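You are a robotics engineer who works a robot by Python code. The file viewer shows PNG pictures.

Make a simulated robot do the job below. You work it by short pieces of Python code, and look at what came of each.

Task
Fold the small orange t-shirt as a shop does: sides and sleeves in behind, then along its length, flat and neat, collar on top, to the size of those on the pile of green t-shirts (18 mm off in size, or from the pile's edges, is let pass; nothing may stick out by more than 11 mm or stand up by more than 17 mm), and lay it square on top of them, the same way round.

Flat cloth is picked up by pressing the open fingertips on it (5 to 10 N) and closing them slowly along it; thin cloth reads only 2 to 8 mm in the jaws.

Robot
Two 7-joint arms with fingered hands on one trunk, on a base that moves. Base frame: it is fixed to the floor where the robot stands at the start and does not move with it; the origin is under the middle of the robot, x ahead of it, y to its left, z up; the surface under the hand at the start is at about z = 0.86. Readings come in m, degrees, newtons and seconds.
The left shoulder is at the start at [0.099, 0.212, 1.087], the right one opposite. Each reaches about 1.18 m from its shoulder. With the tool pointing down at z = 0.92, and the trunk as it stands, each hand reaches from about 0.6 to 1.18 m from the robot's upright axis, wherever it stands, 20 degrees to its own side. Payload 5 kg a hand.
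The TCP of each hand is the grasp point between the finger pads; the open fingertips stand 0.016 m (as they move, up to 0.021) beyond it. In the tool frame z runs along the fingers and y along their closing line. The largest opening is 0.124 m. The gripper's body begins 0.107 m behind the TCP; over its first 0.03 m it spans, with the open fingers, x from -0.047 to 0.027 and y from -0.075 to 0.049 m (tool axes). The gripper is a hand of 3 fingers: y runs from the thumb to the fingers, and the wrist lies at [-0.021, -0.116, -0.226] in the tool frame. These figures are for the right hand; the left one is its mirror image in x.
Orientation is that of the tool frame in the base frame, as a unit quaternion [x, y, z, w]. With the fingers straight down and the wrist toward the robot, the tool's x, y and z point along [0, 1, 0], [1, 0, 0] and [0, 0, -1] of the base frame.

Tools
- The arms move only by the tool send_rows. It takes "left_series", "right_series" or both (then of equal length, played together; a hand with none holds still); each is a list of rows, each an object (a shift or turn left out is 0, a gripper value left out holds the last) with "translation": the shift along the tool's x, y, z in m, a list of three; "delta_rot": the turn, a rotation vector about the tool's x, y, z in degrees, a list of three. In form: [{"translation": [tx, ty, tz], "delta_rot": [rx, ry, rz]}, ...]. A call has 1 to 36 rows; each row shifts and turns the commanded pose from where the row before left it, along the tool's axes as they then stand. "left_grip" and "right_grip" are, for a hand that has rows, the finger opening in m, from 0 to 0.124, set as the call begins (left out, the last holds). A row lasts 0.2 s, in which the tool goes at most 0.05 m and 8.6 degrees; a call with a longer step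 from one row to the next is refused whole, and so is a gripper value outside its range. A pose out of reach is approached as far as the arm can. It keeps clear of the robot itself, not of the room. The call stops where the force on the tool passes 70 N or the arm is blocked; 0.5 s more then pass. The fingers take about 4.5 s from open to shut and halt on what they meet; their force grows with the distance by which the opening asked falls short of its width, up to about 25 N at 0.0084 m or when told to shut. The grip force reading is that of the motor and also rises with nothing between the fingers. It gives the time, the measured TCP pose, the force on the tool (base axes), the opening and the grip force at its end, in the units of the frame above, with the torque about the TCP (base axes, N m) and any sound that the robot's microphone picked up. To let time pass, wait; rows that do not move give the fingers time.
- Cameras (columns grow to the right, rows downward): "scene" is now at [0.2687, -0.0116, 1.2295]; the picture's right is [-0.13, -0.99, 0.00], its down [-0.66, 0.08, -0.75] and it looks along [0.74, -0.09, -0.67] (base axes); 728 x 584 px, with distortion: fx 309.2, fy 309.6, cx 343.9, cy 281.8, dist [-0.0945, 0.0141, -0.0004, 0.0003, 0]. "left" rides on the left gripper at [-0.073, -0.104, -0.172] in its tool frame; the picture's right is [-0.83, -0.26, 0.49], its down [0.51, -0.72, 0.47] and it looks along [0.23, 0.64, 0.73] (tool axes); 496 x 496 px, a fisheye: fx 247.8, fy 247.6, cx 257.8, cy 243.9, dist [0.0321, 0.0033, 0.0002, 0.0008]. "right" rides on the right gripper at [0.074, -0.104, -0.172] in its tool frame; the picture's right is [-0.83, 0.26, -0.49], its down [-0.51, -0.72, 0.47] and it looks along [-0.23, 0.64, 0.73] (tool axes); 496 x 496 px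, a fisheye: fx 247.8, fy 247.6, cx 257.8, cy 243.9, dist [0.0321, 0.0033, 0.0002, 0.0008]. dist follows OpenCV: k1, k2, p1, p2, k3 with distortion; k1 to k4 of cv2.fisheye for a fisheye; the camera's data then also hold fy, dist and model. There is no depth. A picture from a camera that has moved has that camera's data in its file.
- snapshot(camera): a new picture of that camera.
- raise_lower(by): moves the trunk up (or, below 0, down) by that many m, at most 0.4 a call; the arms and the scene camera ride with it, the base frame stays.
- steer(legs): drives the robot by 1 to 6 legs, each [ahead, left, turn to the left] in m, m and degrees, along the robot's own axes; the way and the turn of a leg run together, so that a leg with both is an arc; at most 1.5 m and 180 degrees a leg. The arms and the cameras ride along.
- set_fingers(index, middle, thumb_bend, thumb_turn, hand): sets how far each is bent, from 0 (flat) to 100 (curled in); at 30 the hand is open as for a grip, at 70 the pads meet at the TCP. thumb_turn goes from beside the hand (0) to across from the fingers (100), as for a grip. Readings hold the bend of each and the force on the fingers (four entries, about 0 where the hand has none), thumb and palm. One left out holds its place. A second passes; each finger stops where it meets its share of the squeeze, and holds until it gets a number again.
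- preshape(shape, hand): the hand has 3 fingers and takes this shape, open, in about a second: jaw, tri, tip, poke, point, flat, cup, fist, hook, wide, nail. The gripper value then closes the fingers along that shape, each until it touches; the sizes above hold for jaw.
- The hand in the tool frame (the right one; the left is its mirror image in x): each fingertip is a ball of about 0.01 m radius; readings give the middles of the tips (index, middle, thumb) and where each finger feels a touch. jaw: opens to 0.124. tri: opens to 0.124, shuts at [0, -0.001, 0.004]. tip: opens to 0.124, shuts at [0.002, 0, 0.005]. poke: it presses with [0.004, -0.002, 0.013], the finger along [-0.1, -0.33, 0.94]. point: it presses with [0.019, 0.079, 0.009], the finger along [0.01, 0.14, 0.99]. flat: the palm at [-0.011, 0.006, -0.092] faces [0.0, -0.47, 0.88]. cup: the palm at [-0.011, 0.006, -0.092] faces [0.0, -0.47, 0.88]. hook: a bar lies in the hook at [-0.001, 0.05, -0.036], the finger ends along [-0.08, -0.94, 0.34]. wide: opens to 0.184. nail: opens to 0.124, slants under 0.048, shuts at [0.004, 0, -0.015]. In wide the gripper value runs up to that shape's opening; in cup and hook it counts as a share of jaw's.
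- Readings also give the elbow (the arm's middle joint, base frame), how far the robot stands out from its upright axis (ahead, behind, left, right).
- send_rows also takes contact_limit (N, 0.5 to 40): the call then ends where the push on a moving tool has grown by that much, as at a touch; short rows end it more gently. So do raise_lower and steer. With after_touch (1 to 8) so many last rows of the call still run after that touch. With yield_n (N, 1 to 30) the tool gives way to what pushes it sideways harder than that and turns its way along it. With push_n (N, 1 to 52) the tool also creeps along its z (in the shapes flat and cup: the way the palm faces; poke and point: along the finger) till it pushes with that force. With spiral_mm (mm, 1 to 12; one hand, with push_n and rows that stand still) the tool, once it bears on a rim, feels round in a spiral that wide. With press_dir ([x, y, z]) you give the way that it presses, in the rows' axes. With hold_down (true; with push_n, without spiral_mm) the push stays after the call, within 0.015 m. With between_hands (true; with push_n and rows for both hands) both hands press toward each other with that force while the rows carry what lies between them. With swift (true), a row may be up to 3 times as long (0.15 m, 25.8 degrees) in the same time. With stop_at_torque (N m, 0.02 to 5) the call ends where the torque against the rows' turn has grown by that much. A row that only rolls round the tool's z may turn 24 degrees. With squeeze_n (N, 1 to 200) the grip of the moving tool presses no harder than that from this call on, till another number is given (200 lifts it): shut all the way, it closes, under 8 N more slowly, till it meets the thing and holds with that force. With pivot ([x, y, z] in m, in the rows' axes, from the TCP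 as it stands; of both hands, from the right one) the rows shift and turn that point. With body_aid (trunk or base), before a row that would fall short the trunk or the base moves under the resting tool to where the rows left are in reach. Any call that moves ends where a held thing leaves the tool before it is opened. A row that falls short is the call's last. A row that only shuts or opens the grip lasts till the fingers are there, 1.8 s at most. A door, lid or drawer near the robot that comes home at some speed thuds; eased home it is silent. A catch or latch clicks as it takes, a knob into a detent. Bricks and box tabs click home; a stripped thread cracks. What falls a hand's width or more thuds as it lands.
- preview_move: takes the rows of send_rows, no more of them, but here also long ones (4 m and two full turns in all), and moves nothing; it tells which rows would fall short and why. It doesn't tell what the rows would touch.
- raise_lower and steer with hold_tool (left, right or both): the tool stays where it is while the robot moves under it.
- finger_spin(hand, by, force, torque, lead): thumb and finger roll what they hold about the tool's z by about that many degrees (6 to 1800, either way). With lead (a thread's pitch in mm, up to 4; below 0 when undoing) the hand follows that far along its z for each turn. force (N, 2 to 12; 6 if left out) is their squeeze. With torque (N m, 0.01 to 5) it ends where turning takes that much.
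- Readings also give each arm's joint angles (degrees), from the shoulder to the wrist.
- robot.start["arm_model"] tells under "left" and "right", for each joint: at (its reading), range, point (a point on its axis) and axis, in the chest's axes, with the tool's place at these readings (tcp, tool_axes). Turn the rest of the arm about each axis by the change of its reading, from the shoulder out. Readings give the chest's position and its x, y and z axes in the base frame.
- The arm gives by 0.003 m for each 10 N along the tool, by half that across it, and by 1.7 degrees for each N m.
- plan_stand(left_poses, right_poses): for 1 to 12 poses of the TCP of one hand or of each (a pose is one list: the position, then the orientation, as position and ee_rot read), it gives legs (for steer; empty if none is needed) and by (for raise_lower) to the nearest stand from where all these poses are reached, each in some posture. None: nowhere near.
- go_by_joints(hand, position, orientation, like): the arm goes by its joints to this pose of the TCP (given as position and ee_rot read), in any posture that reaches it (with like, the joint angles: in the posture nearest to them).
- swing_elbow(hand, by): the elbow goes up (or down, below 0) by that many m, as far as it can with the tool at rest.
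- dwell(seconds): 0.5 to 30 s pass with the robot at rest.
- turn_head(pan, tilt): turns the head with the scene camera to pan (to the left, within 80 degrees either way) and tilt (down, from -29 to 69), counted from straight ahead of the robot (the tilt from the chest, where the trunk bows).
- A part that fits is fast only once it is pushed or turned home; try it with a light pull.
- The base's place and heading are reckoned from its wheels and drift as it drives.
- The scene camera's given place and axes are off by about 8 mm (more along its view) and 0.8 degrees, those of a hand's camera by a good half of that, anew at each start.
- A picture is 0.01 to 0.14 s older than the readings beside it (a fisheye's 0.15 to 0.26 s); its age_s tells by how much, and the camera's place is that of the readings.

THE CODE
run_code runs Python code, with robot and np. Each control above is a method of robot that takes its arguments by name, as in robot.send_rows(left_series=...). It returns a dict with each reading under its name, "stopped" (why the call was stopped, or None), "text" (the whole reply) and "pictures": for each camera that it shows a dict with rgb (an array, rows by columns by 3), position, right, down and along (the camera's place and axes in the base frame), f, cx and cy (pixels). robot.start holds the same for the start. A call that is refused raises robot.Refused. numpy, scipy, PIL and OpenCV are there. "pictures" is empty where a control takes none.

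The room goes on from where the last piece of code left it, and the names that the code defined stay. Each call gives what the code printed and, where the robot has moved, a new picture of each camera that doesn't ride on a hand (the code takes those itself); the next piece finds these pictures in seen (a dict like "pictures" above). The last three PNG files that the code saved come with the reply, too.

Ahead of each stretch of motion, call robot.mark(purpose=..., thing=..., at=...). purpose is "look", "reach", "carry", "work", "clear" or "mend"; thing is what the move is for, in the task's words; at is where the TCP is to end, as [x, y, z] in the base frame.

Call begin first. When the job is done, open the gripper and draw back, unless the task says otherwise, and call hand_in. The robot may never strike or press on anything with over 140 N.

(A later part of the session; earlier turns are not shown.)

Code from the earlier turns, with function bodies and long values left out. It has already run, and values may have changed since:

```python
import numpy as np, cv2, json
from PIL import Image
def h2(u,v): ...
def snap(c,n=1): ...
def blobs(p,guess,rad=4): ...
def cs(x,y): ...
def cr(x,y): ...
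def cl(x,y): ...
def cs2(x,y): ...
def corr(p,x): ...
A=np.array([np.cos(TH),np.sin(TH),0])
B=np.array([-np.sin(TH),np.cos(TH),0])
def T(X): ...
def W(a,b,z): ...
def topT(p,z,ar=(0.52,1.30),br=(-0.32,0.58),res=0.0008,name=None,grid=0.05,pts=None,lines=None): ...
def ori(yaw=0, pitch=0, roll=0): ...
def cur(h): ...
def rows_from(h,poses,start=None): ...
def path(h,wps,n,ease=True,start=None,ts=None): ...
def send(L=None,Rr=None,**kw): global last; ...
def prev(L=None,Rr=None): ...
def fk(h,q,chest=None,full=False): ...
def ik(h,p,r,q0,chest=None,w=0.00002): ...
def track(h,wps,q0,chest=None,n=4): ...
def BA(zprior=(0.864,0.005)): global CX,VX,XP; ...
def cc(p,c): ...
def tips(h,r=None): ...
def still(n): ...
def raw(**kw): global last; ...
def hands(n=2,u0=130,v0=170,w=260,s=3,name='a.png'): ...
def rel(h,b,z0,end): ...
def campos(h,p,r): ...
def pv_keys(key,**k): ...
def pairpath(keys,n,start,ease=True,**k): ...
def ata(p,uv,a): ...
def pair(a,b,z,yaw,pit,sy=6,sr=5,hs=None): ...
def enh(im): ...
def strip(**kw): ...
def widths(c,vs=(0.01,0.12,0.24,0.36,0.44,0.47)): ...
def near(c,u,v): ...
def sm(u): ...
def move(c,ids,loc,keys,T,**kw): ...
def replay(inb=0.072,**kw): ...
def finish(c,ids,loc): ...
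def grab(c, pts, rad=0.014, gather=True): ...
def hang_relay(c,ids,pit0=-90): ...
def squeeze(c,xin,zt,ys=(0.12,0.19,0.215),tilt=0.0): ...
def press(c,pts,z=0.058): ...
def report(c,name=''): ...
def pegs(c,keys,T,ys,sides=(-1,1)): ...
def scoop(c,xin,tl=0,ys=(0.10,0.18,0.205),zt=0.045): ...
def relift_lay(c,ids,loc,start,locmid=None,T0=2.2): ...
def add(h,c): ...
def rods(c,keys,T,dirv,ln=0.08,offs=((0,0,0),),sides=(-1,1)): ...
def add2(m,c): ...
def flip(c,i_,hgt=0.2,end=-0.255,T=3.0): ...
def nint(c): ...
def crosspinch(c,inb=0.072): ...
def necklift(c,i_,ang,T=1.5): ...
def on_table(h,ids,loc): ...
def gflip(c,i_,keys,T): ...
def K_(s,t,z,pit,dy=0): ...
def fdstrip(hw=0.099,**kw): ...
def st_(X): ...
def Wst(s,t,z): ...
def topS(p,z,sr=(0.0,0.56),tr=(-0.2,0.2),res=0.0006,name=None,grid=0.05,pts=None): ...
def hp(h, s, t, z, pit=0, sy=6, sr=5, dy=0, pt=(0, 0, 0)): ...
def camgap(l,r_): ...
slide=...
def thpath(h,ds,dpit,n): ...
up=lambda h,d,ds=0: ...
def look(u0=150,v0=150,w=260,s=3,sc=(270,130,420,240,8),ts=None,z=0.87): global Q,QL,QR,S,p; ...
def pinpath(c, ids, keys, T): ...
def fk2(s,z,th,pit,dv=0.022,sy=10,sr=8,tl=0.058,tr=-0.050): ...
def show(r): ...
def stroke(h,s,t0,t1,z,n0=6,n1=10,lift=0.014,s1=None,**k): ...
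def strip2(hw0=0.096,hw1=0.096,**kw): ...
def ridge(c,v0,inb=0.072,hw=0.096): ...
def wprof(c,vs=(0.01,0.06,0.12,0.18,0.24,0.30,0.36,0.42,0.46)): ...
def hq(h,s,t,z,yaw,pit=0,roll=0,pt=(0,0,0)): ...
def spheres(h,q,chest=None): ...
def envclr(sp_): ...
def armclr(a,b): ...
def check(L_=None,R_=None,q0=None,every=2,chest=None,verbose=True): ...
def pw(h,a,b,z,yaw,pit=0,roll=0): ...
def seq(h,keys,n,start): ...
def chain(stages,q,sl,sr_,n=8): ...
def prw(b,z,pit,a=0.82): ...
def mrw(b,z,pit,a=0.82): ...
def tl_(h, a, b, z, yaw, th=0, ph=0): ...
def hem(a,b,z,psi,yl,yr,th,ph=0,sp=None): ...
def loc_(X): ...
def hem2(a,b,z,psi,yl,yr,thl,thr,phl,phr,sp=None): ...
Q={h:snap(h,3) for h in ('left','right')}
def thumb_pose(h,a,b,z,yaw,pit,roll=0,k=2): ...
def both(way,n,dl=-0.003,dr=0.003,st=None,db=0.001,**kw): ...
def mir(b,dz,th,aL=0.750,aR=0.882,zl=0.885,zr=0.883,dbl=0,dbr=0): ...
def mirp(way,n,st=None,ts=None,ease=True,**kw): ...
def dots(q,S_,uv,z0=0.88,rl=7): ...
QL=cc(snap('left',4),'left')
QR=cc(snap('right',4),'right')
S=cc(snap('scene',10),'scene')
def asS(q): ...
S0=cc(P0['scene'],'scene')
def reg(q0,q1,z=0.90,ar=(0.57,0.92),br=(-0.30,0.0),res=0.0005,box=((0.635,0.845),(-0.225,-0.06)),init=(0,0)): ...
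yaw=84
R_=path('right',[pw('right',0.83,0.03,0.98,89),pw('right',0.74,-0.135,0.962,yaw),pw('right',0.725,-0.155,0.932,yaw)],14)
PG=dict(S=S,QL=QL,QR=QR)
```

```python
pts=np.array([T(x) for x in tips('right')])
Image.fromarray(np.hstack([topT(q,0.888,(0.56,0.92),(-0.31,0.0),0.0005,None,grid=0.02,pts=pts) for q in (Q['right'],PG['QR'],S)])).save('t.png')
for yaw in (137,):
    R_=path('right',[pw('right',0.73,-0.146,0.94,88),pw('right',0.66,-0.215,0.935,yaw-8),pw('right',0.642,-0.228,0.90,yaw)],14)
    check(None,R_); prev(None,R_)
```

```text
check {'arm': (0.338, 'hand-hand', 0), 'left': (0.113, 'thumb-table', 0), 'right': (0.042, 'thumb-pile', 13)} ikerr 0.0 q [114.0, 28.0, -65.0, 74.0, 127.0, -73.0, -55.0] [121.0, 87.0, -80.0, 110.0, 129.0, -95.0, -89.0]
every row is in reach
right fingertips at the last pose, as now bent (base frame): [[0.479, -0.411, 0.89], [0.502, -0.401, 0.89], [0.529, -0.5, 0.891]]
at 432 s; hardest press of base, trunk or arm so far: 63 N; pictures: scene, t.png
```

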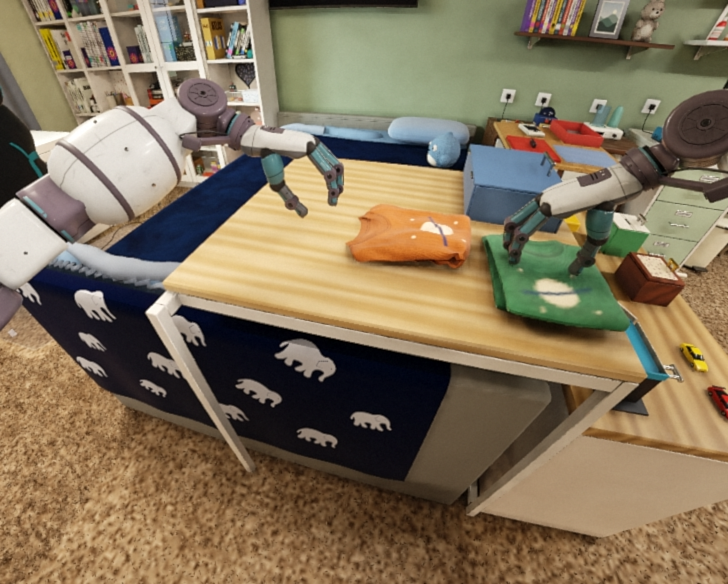

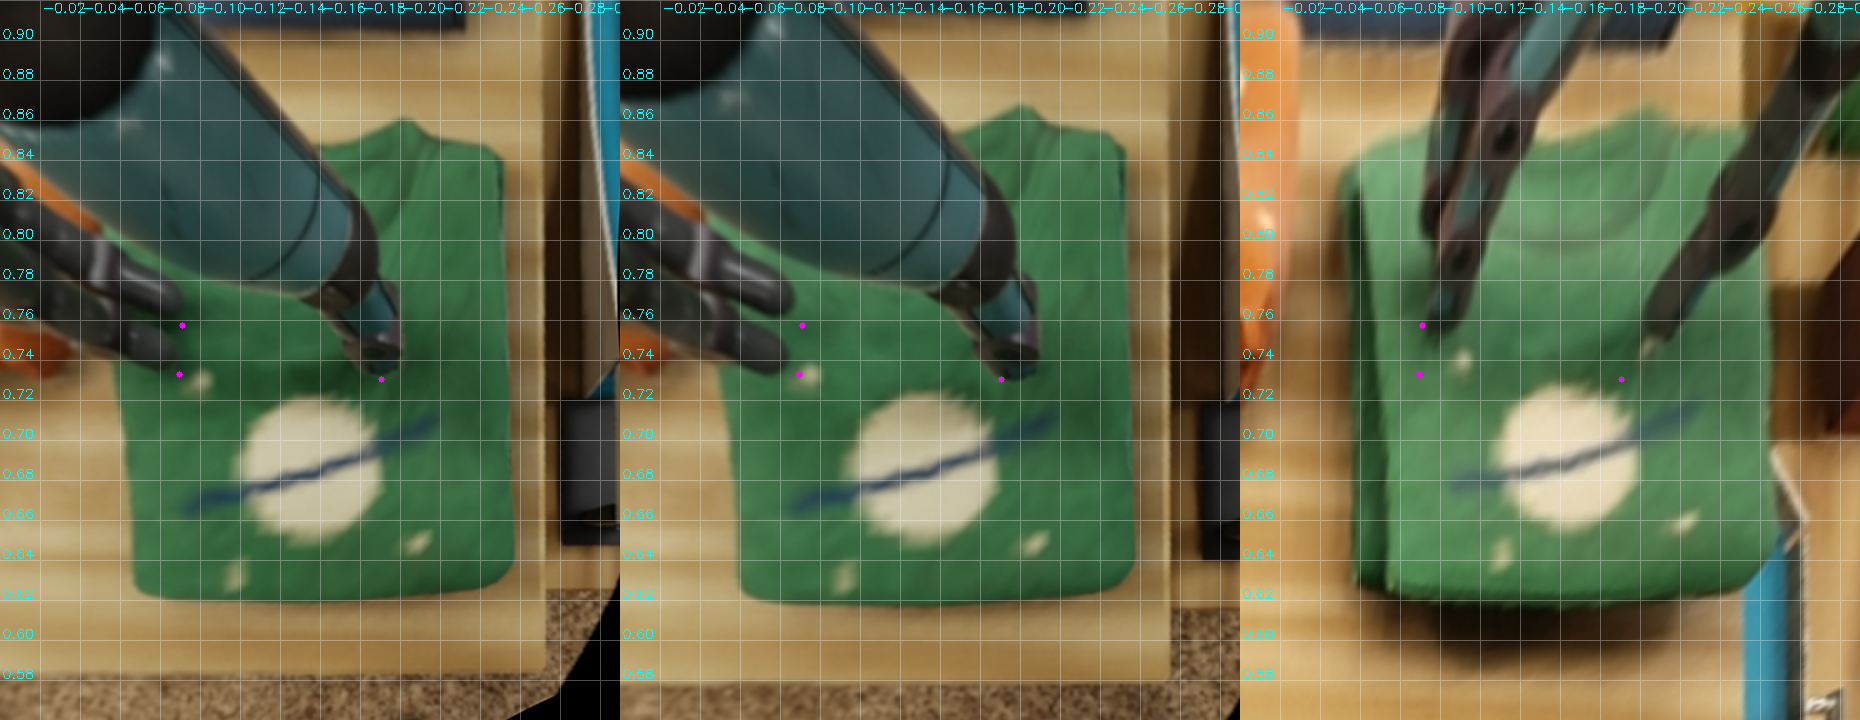

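```python
robot.mark(purpose='mend',thing='top green t-shirt',at=[float(v) for v in W(0.662,-0.203,0.897)])
yaw=137
R_=path('right',[pw('right',0.728,-0.147,0.937,88),pw('right',0.652,-0.217,0.936,yaw-5),pw('right',0.644,-0.223,0.902,yaw)],17)
send(None,R_,right_grip=0.124)
print(np.array([T(x) for x in tips('right')]).round(4))
look(0,100,396,2,sc=(450,200,700,400,5))
print(reg(S0,S,init=(-0.014,-0.017),box=((0.70,0.845),(-0.2,-0.06))))
```

```text
t 435.8 stopped None
left T [0.7612 0.2748 0.9539] z [ 0.   -0.42 -0.91] y [ 0.26 -0.88  0.41] F [0.6 0.1 0.3] gap 0.0432 gf 0.0 ff [0.1, 0.1, 0.0, 0.0, 0.0, 0.0]
right T [ 0.6436 -0.2222  0.8967] z [-0.  0. -1.] y [-0.73  0.69  0.  ] F [ 0.4  0.3 -0.4] gap 0.1181 gf 0.1 ff [0.1, 0.0, 0.0, 0.0, 0.0, 0.0]
  elbows [0.333 0.581 1.006] [ 0.409 -0.575  1.084] j [114.0, 28.0, -65.0, 74.0, 127.0, -73.0, -55.0] [117.0, 87.0, -76.0, 110.0, 128.0, -95.0, -88.0]
[[ 0.5865 -0.1798  0.8925]
 [ 0.6014 -0.1615  0.8924]
 [ 0.6962 -0.2722  0.8947]]
(0.984, array([-0.0132, -0.017 ]), np.float32(0.58))
at 436 s; hardest press of base, trunk or arm so far: 63 N; pictures: scene, a.png, s.png
```

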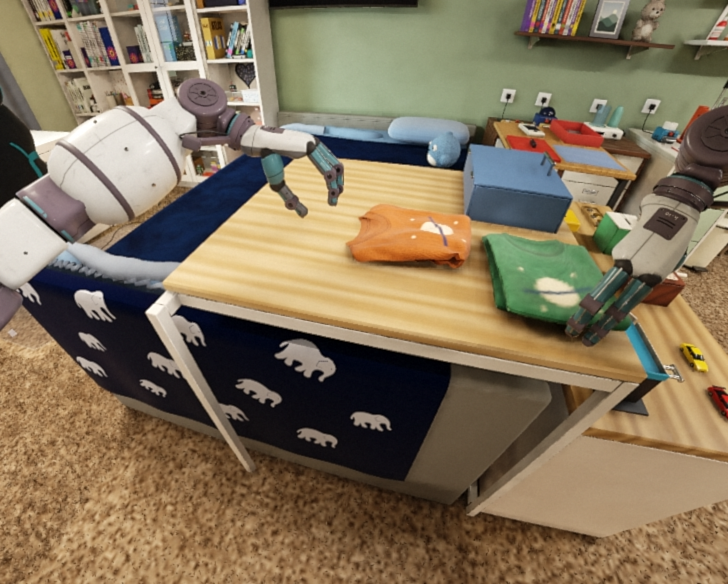

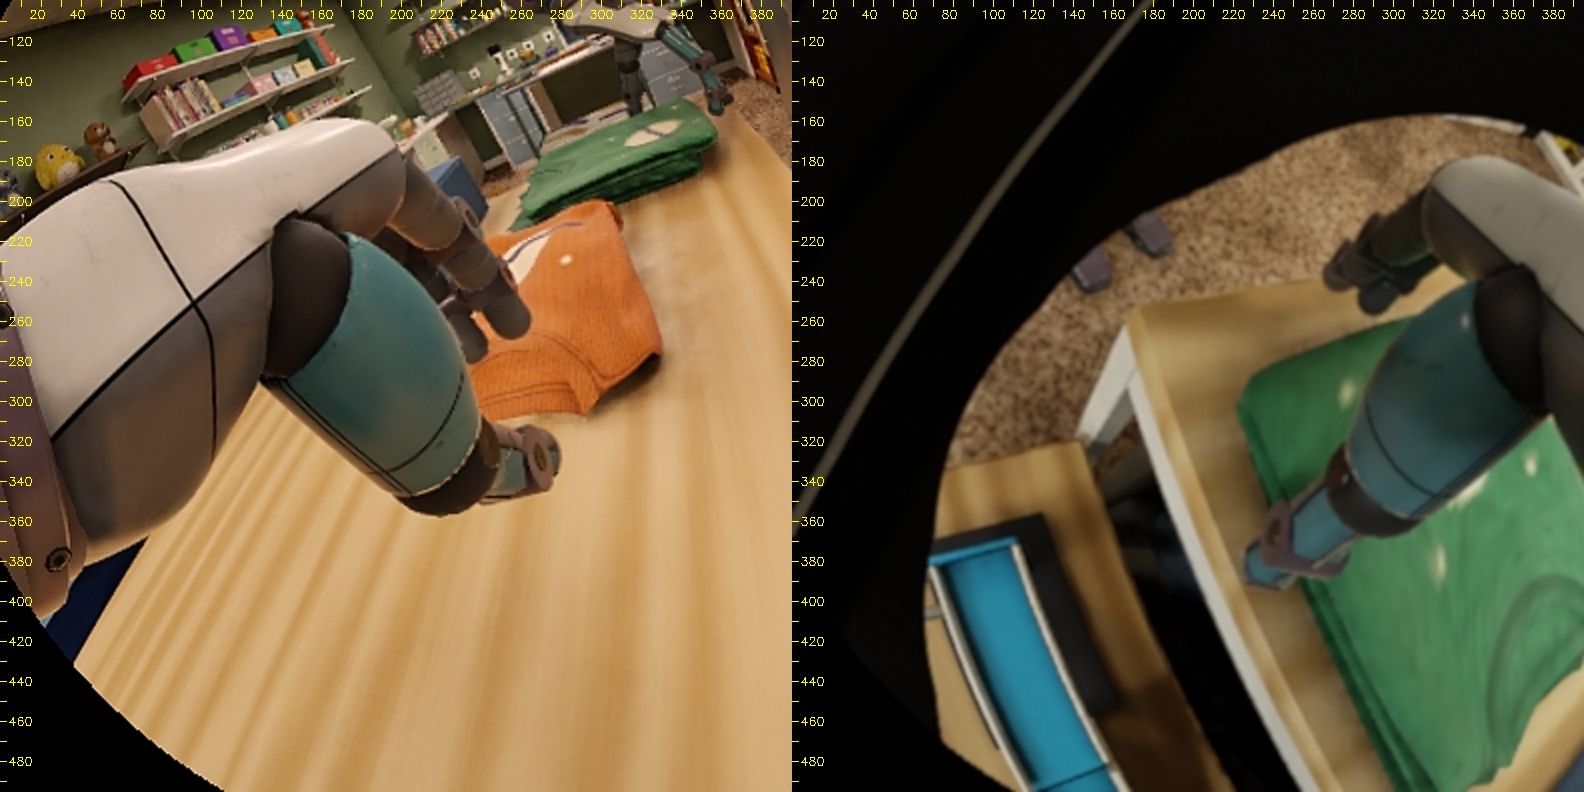

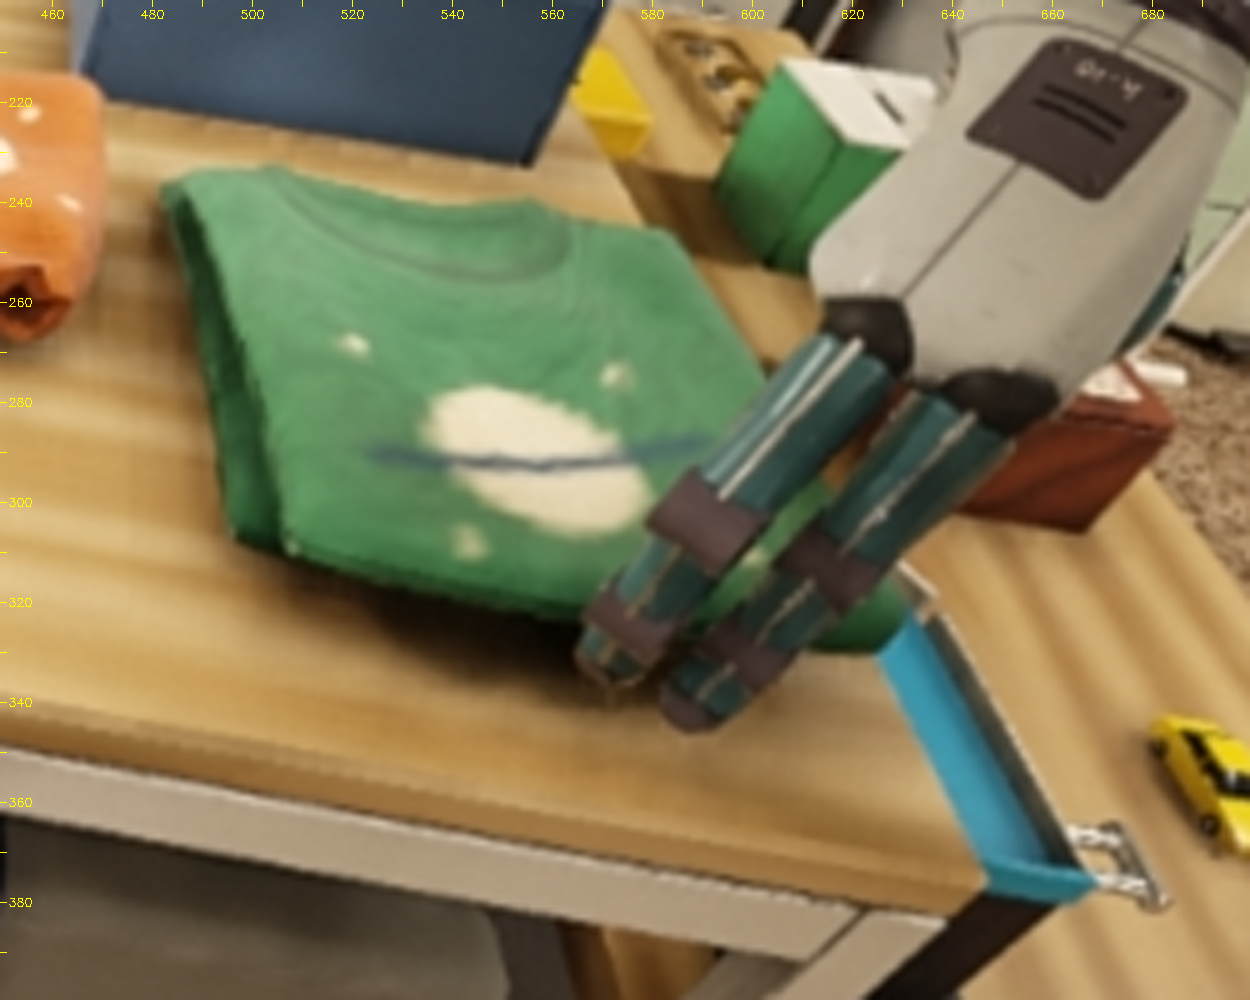

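```python
raw(right_series=slide('right',0.019*A+0.019*B,7),contact_limit=5)
print(np.array([T(x) for x in tips('right')]).round(4))
look(0,100,396,2,sc=(450,200,700,400,5))
print(reg(S0,S,init=(-0.003,-0.003),box=((0.70,0.845),(-0.18,-0.06))))
Image.fromarray(np.hstack([topT(q,0.90,(0.57,0.92),(-0.30,0.0),0.0005,None,grid=0.02) for q in (S0,S)])).save('t.png')
```

```text
t 437.6 stopped None
left T [0.7612 0.2749 0.9539] z [ 0.   -0.42 -0.91] y [ 0.26 -0.88  0.41] F [0.4 0.2 0.3] gap 0.0432 gf 0.0 ff [0.1, 0.0, 0.0, 0.0, 0.0, 0.1]
right T [ 0.6626 -0.2031  0.8972] z [-0. -0. -1.] y [-0.73  0.69  0.  ] F [ 0.3  0.3 -0.5] gap 0.1181 gf 0.0 ff [0.0, 0.1, 0.0, 0.1, 0.2, 0.0]
  elbows [0.334 0.58  1.006] [ 0.433 -0.561  1.083] j [114.0, 28.0, -65.0, 74.0, 127.0, -73.0, -55.0] [120.0, 84.0, -79.0, 108.0, 128.0, -94.0, -87.0]
[[ 0.6055 -0.1607  0.8929]
 [ 0.6204 -0.1424  0.8928]
 [ 0.7152 -0.2531  0.8953]]
(0.991, array([ 0.004 , -0.0031]), np.float32(-0.71))
at 440 s; hardest press of base, trunk or arm so far: 63 N; pictures: scene, a.png, s.png, t.png
```

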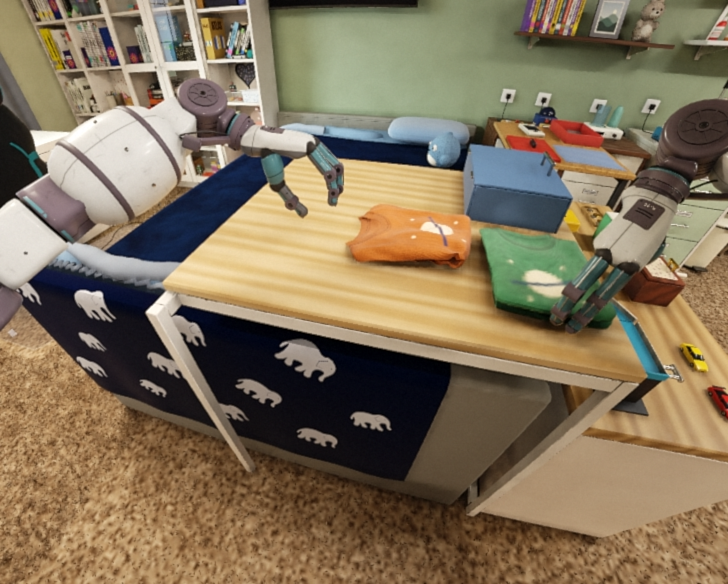

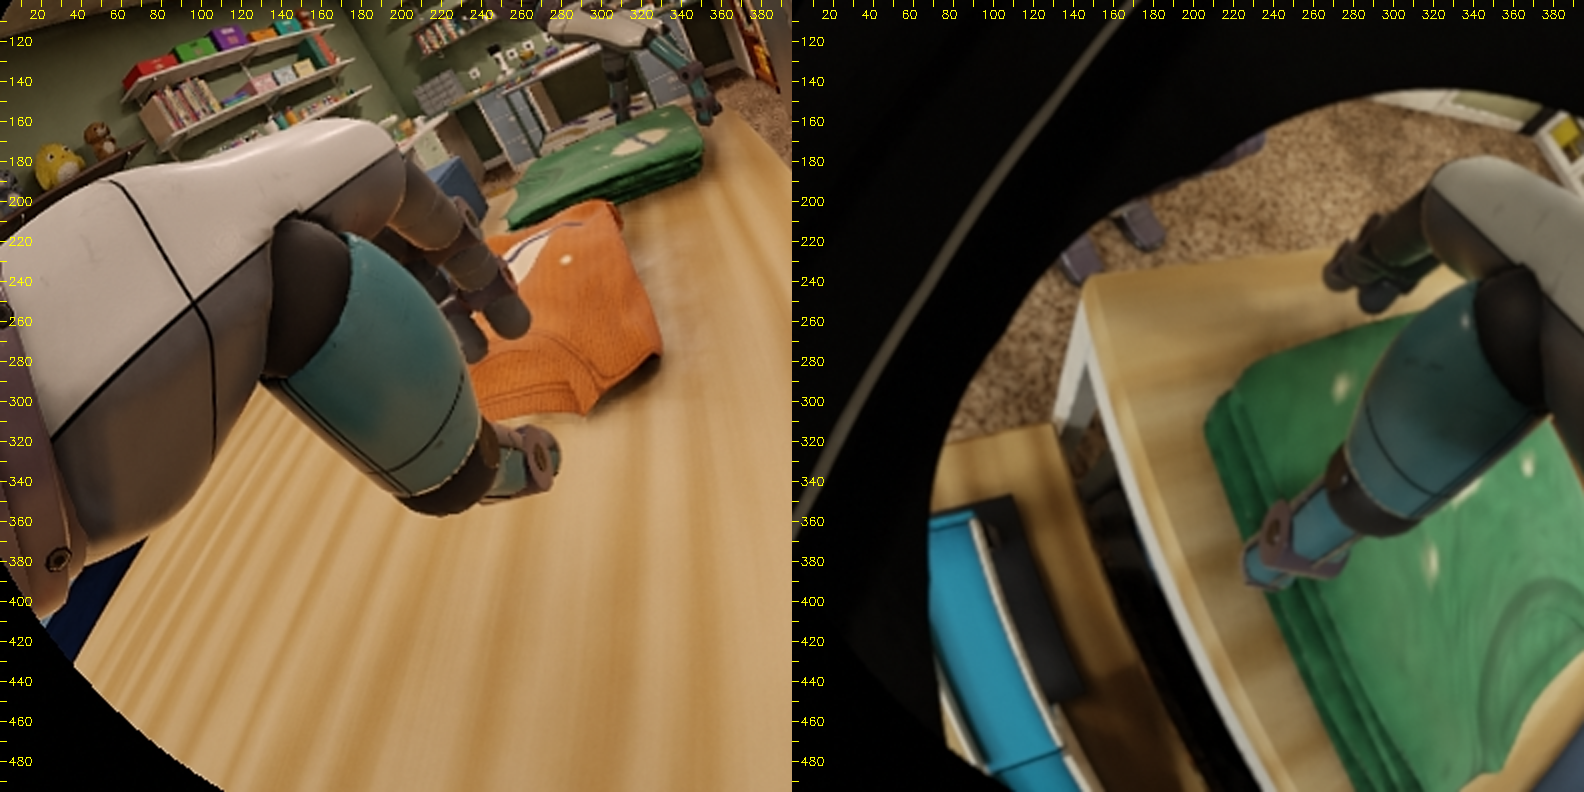

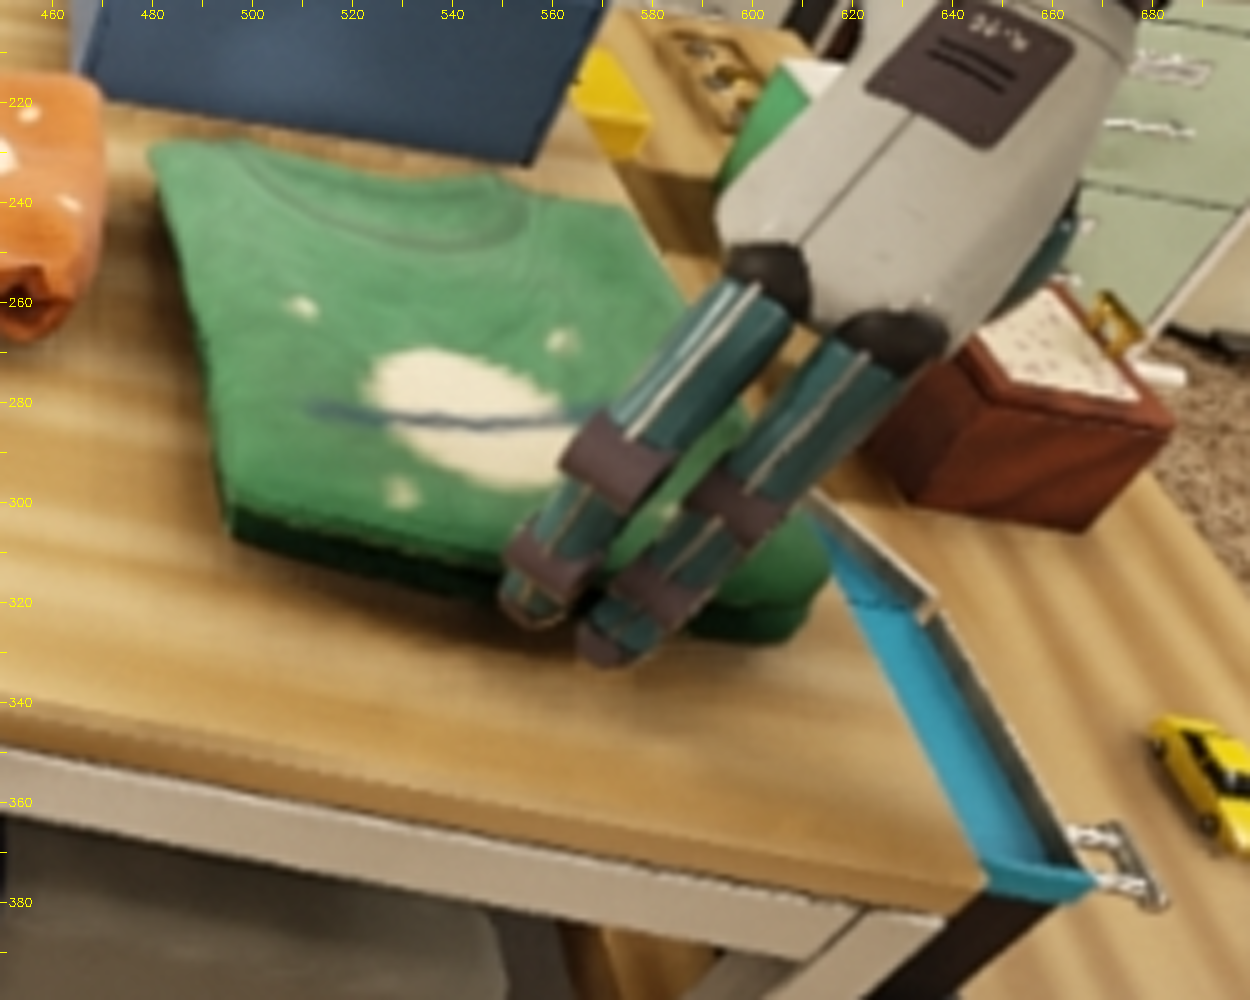

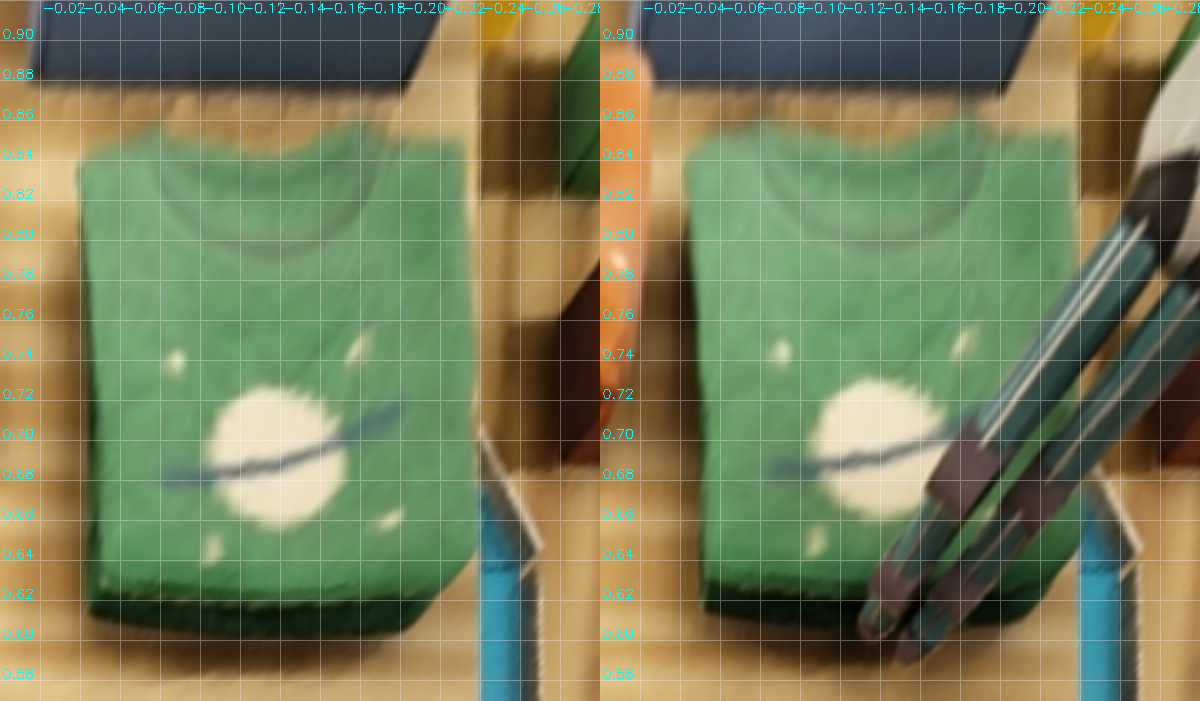

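```python
pr,rr=cur('right'); t0=T(pr)
R_=path('right',[(W(t0[0]-0.006,t0[1]-0.006,0.905),rr),pw('right',0.668,-0.2,0.945,132),pw('right',0.80,-0.02,0.985,108),pw('right',0.89,0.13,0.965,95)],20)
L_=path('left',[tl_('left',0.765,0.17,0.96,-82,-12),tl_('left',0.77,0.075,0.945,-90,-3),tl_('left',0.772,0.062,0.928,-90,0)],20)
check(L_,R_); prev(L_,R_)
```

```text
check {'arm': (0.003, 'hand-hand', 14), 'left': (0.112, 'thumb-table', 19), 'right': (0.055, 'thumb-pile', 0)} ikerr 0.0 q [124.0, 8.0, -78.0, 72.0, 112.0, -76.0, -49.0] [129.0, 44.0, -81.0, 75.0, 114.0, -73.0, -44.0]
every row is in reach
left fingertips at the last pose, as now bent (base frame): [[0.719, -0.26, 0.923], [0.742, -0.269, 0.923], [0.751, -0.205, 0.925]]
right fingertips at the last pose, as now bent (base frame): [[0.886, -0.146, 0.957], [0.908, -0.152, 0.956], [0.851, -0.286, 0.959]]
at 442 s; hardest press of base, trunk or arm so far: 63 N; pictures: scene
```

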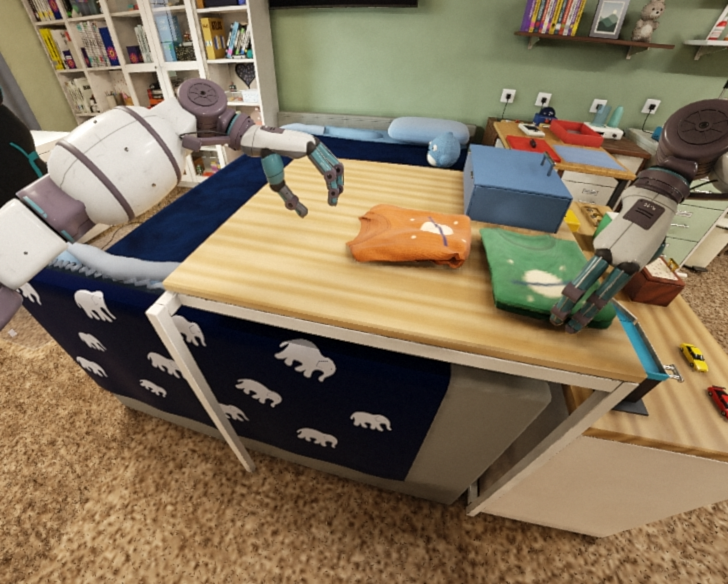

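```python
R_=path('right',[(W(t0[0]-0.006,t0[1]-0.006,0.905),rr),pw('right',0.668,-0.2,0.945,132),pw('right',0.835,-0.08,0.99,108),pw('right',0.895,0.03,0.98,98),pw('right',0.90,0.11,0.962,94)],20)
L_=path('left',[tl_('left',0.762,0.17,0.96,-82,-12),tl_('left',0.768,0.075,0.945,-90,-3),tl_('left',0.772,0.062,0.928,-90,0)],20,ts=[0.55,0.87,1])
check(L_,R_,every=1)
```

```text
check {'arm': (0.042, 'hand-hand', 19), 'left': (0.112, 'thumb-table', 19), 'right': (0.055, 'thumb-pile', 0)} ikerr 0.0 q [124.0, 8.0, -78.0, 72.0, 112.0, -76.0, -49.0] [128.0, 46.0, -81.0, 74.0, 114.0, -74.0, -45.0]
at 442 s; hardest press of base, trunk or arm so far: 63 N; pictures: none, as the robot has not moved
```

```python
robot.mark(purpose='reach',thing='orange t-shirt, to pat it flat',at=[float(v) for v in W(0.772,0.062,0.895)])
send(L_,R_,left_grip=0.10)
for h in ('left','right'): print(np.array([T(x) for x in tips(h)]).round(4))
look(0,100,396,2,sc=(335,170,490,290,9))
PH=dict(S=S,QL=QL,QR=QR)
```

```text
t 446.8 stopped None
left T [0.7721 0.062  0.9278] z [-0.  0. -1.] y [ 0. -1. -0.] F [0.6 0.6 0.4] gap 0.1005 gf 0.0 ff [0.0, 0.1, 0.1, 0.0, 0.0, 0.0]
right T [0.8995 0.1094 0.9586] z [ 0. -0. -1.] y [-0.07  1.   -0.  ] F [ 0.4  0.2 -0.4] gap 0.1181 gf 0.0 ff [0.1, 0.0, 0.0, 0.1, 0.0, 0.0]
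  elbows [0.445 0.44  1.076] [ 0.625 -0.315  1.101] j [124.0, 7.0, -78.0, 72.0, 112.0, -76.0, -49.0] [128.0, 46.0, -80.0, 74.0, 113.0, -74.0, -45.0]
[[0.7634 0.0025 0.9223]
 [0.7881 0.0031 0.9233]
 [0.7727 0.1235 0.9243]]
[[0.886  0.1792 0.9539]
 [0.9095 0.1826 0.954 ]
 [0.9047 0.037  0.9571]]
at 449 s; hardest press of base, trunk or arm so far: 63 N; pictures: scene, a.png, s.png
```

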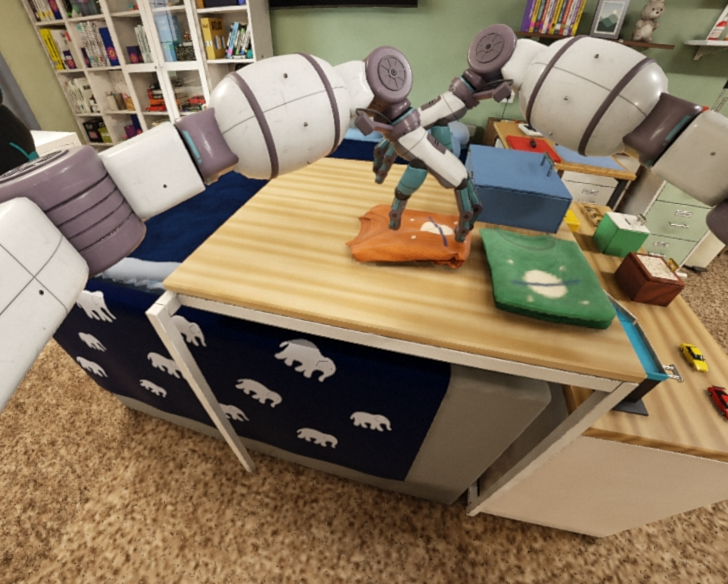

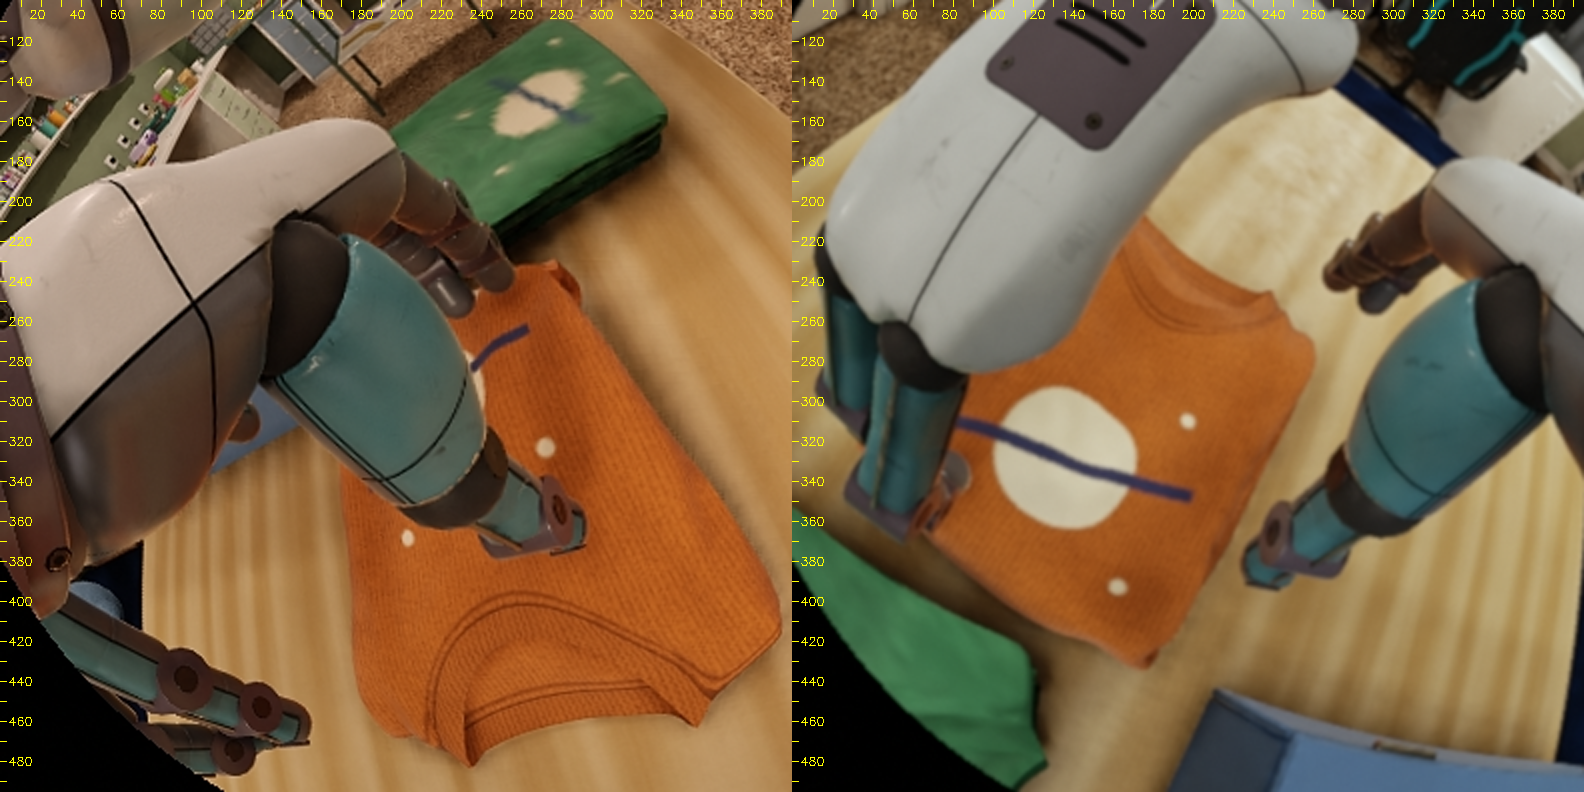

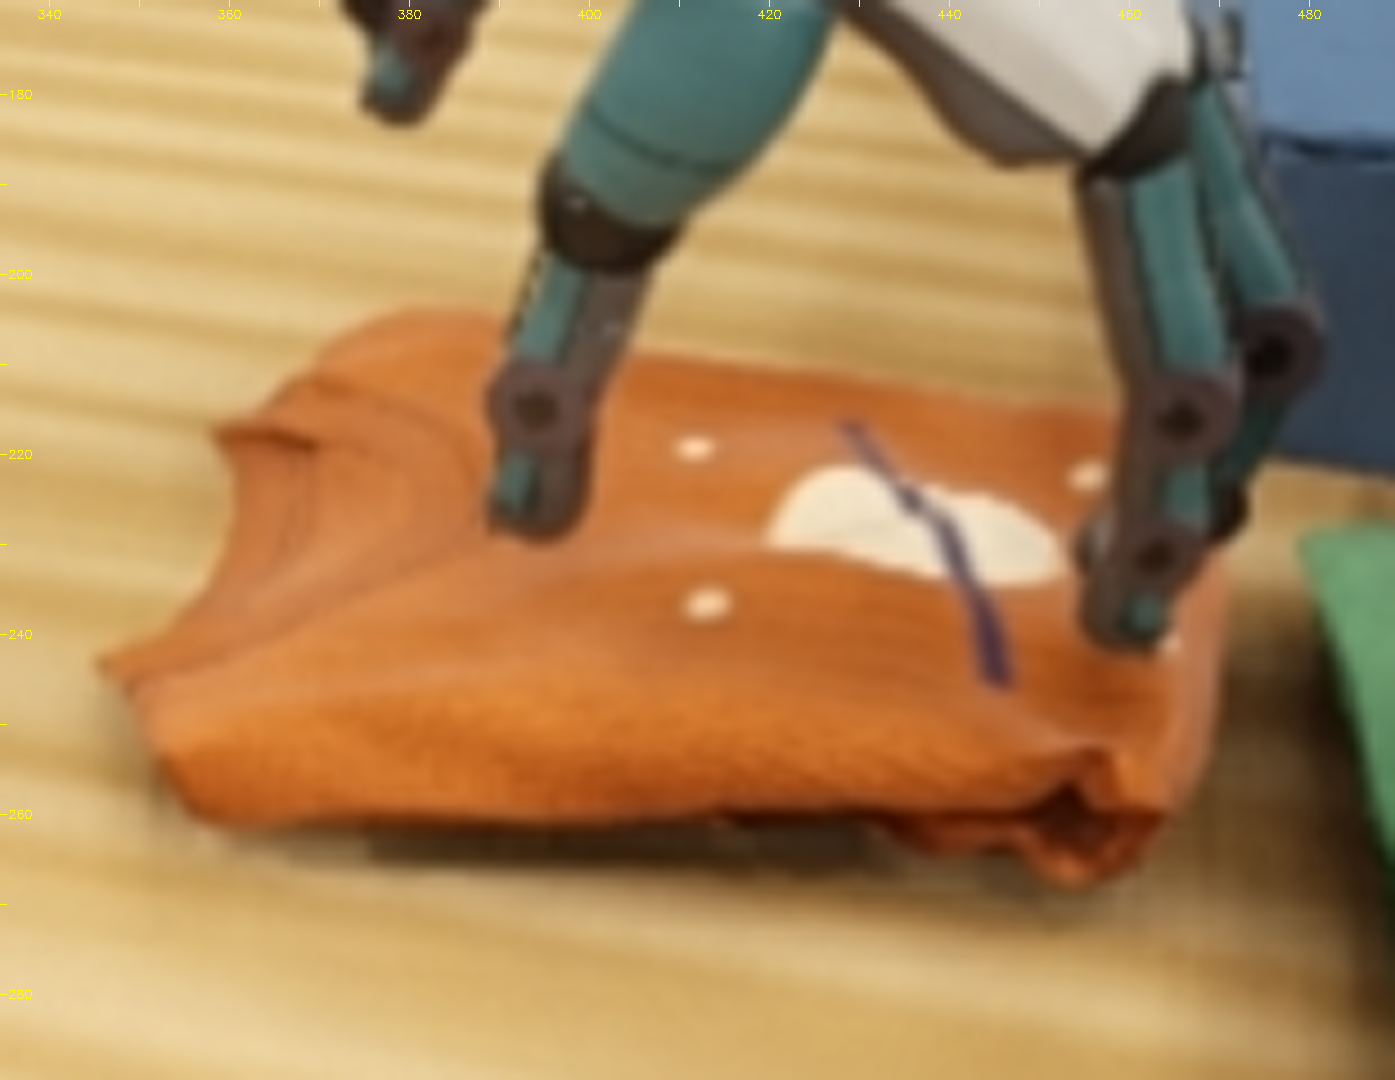

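```python
robot.mark(purpose='work',thing='orange t-shirt, pat flat',at=[float(v) for v in W(0.772,0.062,0.888)])
raw(left_series=[{'translation':[0,0,0.005]}]*10,contact_limit=3)
print(np.array([T(x) for x in tips('left')]).round(4))
look(0,100,396,2,sc=(335,170,490,290,9))
```

```text
t 452.0 stopped stopped in row 10 (left hand): the force on the tool changed by as much as was asked; the commanded pose now lies on the row's line, as far along as the tool got
left T [0.7721 0.0617 0.8922] z [-0. -0. -1.] y [ 0. -1.  0.] F [0.3 1.  1.9] gap 0.1008 gf 0.1 ff [0.1, 0.1, 0.0, 0.0, 0.0, 0.0]
right T [0.8998 0.1098 0.9581] z [ 0. -0. -1.] y [-0.07  1.   -0.  ] F [ 0.3  0.6 -0.5] gap 0.1181 gf 0.1 ff [0.0, 0.0, 0.0, 0.0, 0.1, 0.0]
  elbows [0.443 0.442 1.056] [ 0.625 -0.315  1.1  ] j [122.0, 8.0, -79.0, 73.0, 111.0, -74.0, -50.0] [128.0, 46.0, -80.0, 74.0, 113.0, -74.0, -45.0]
[[0.7634 0.0022 0.8869]
 [0.7881 0.0028 0.8879]
 [0.7727 0.1232 0.8885]]
at 455 s; hardest press of base, trunk or arm so far: 63 N; pictures: scene, a.png, s.png
```

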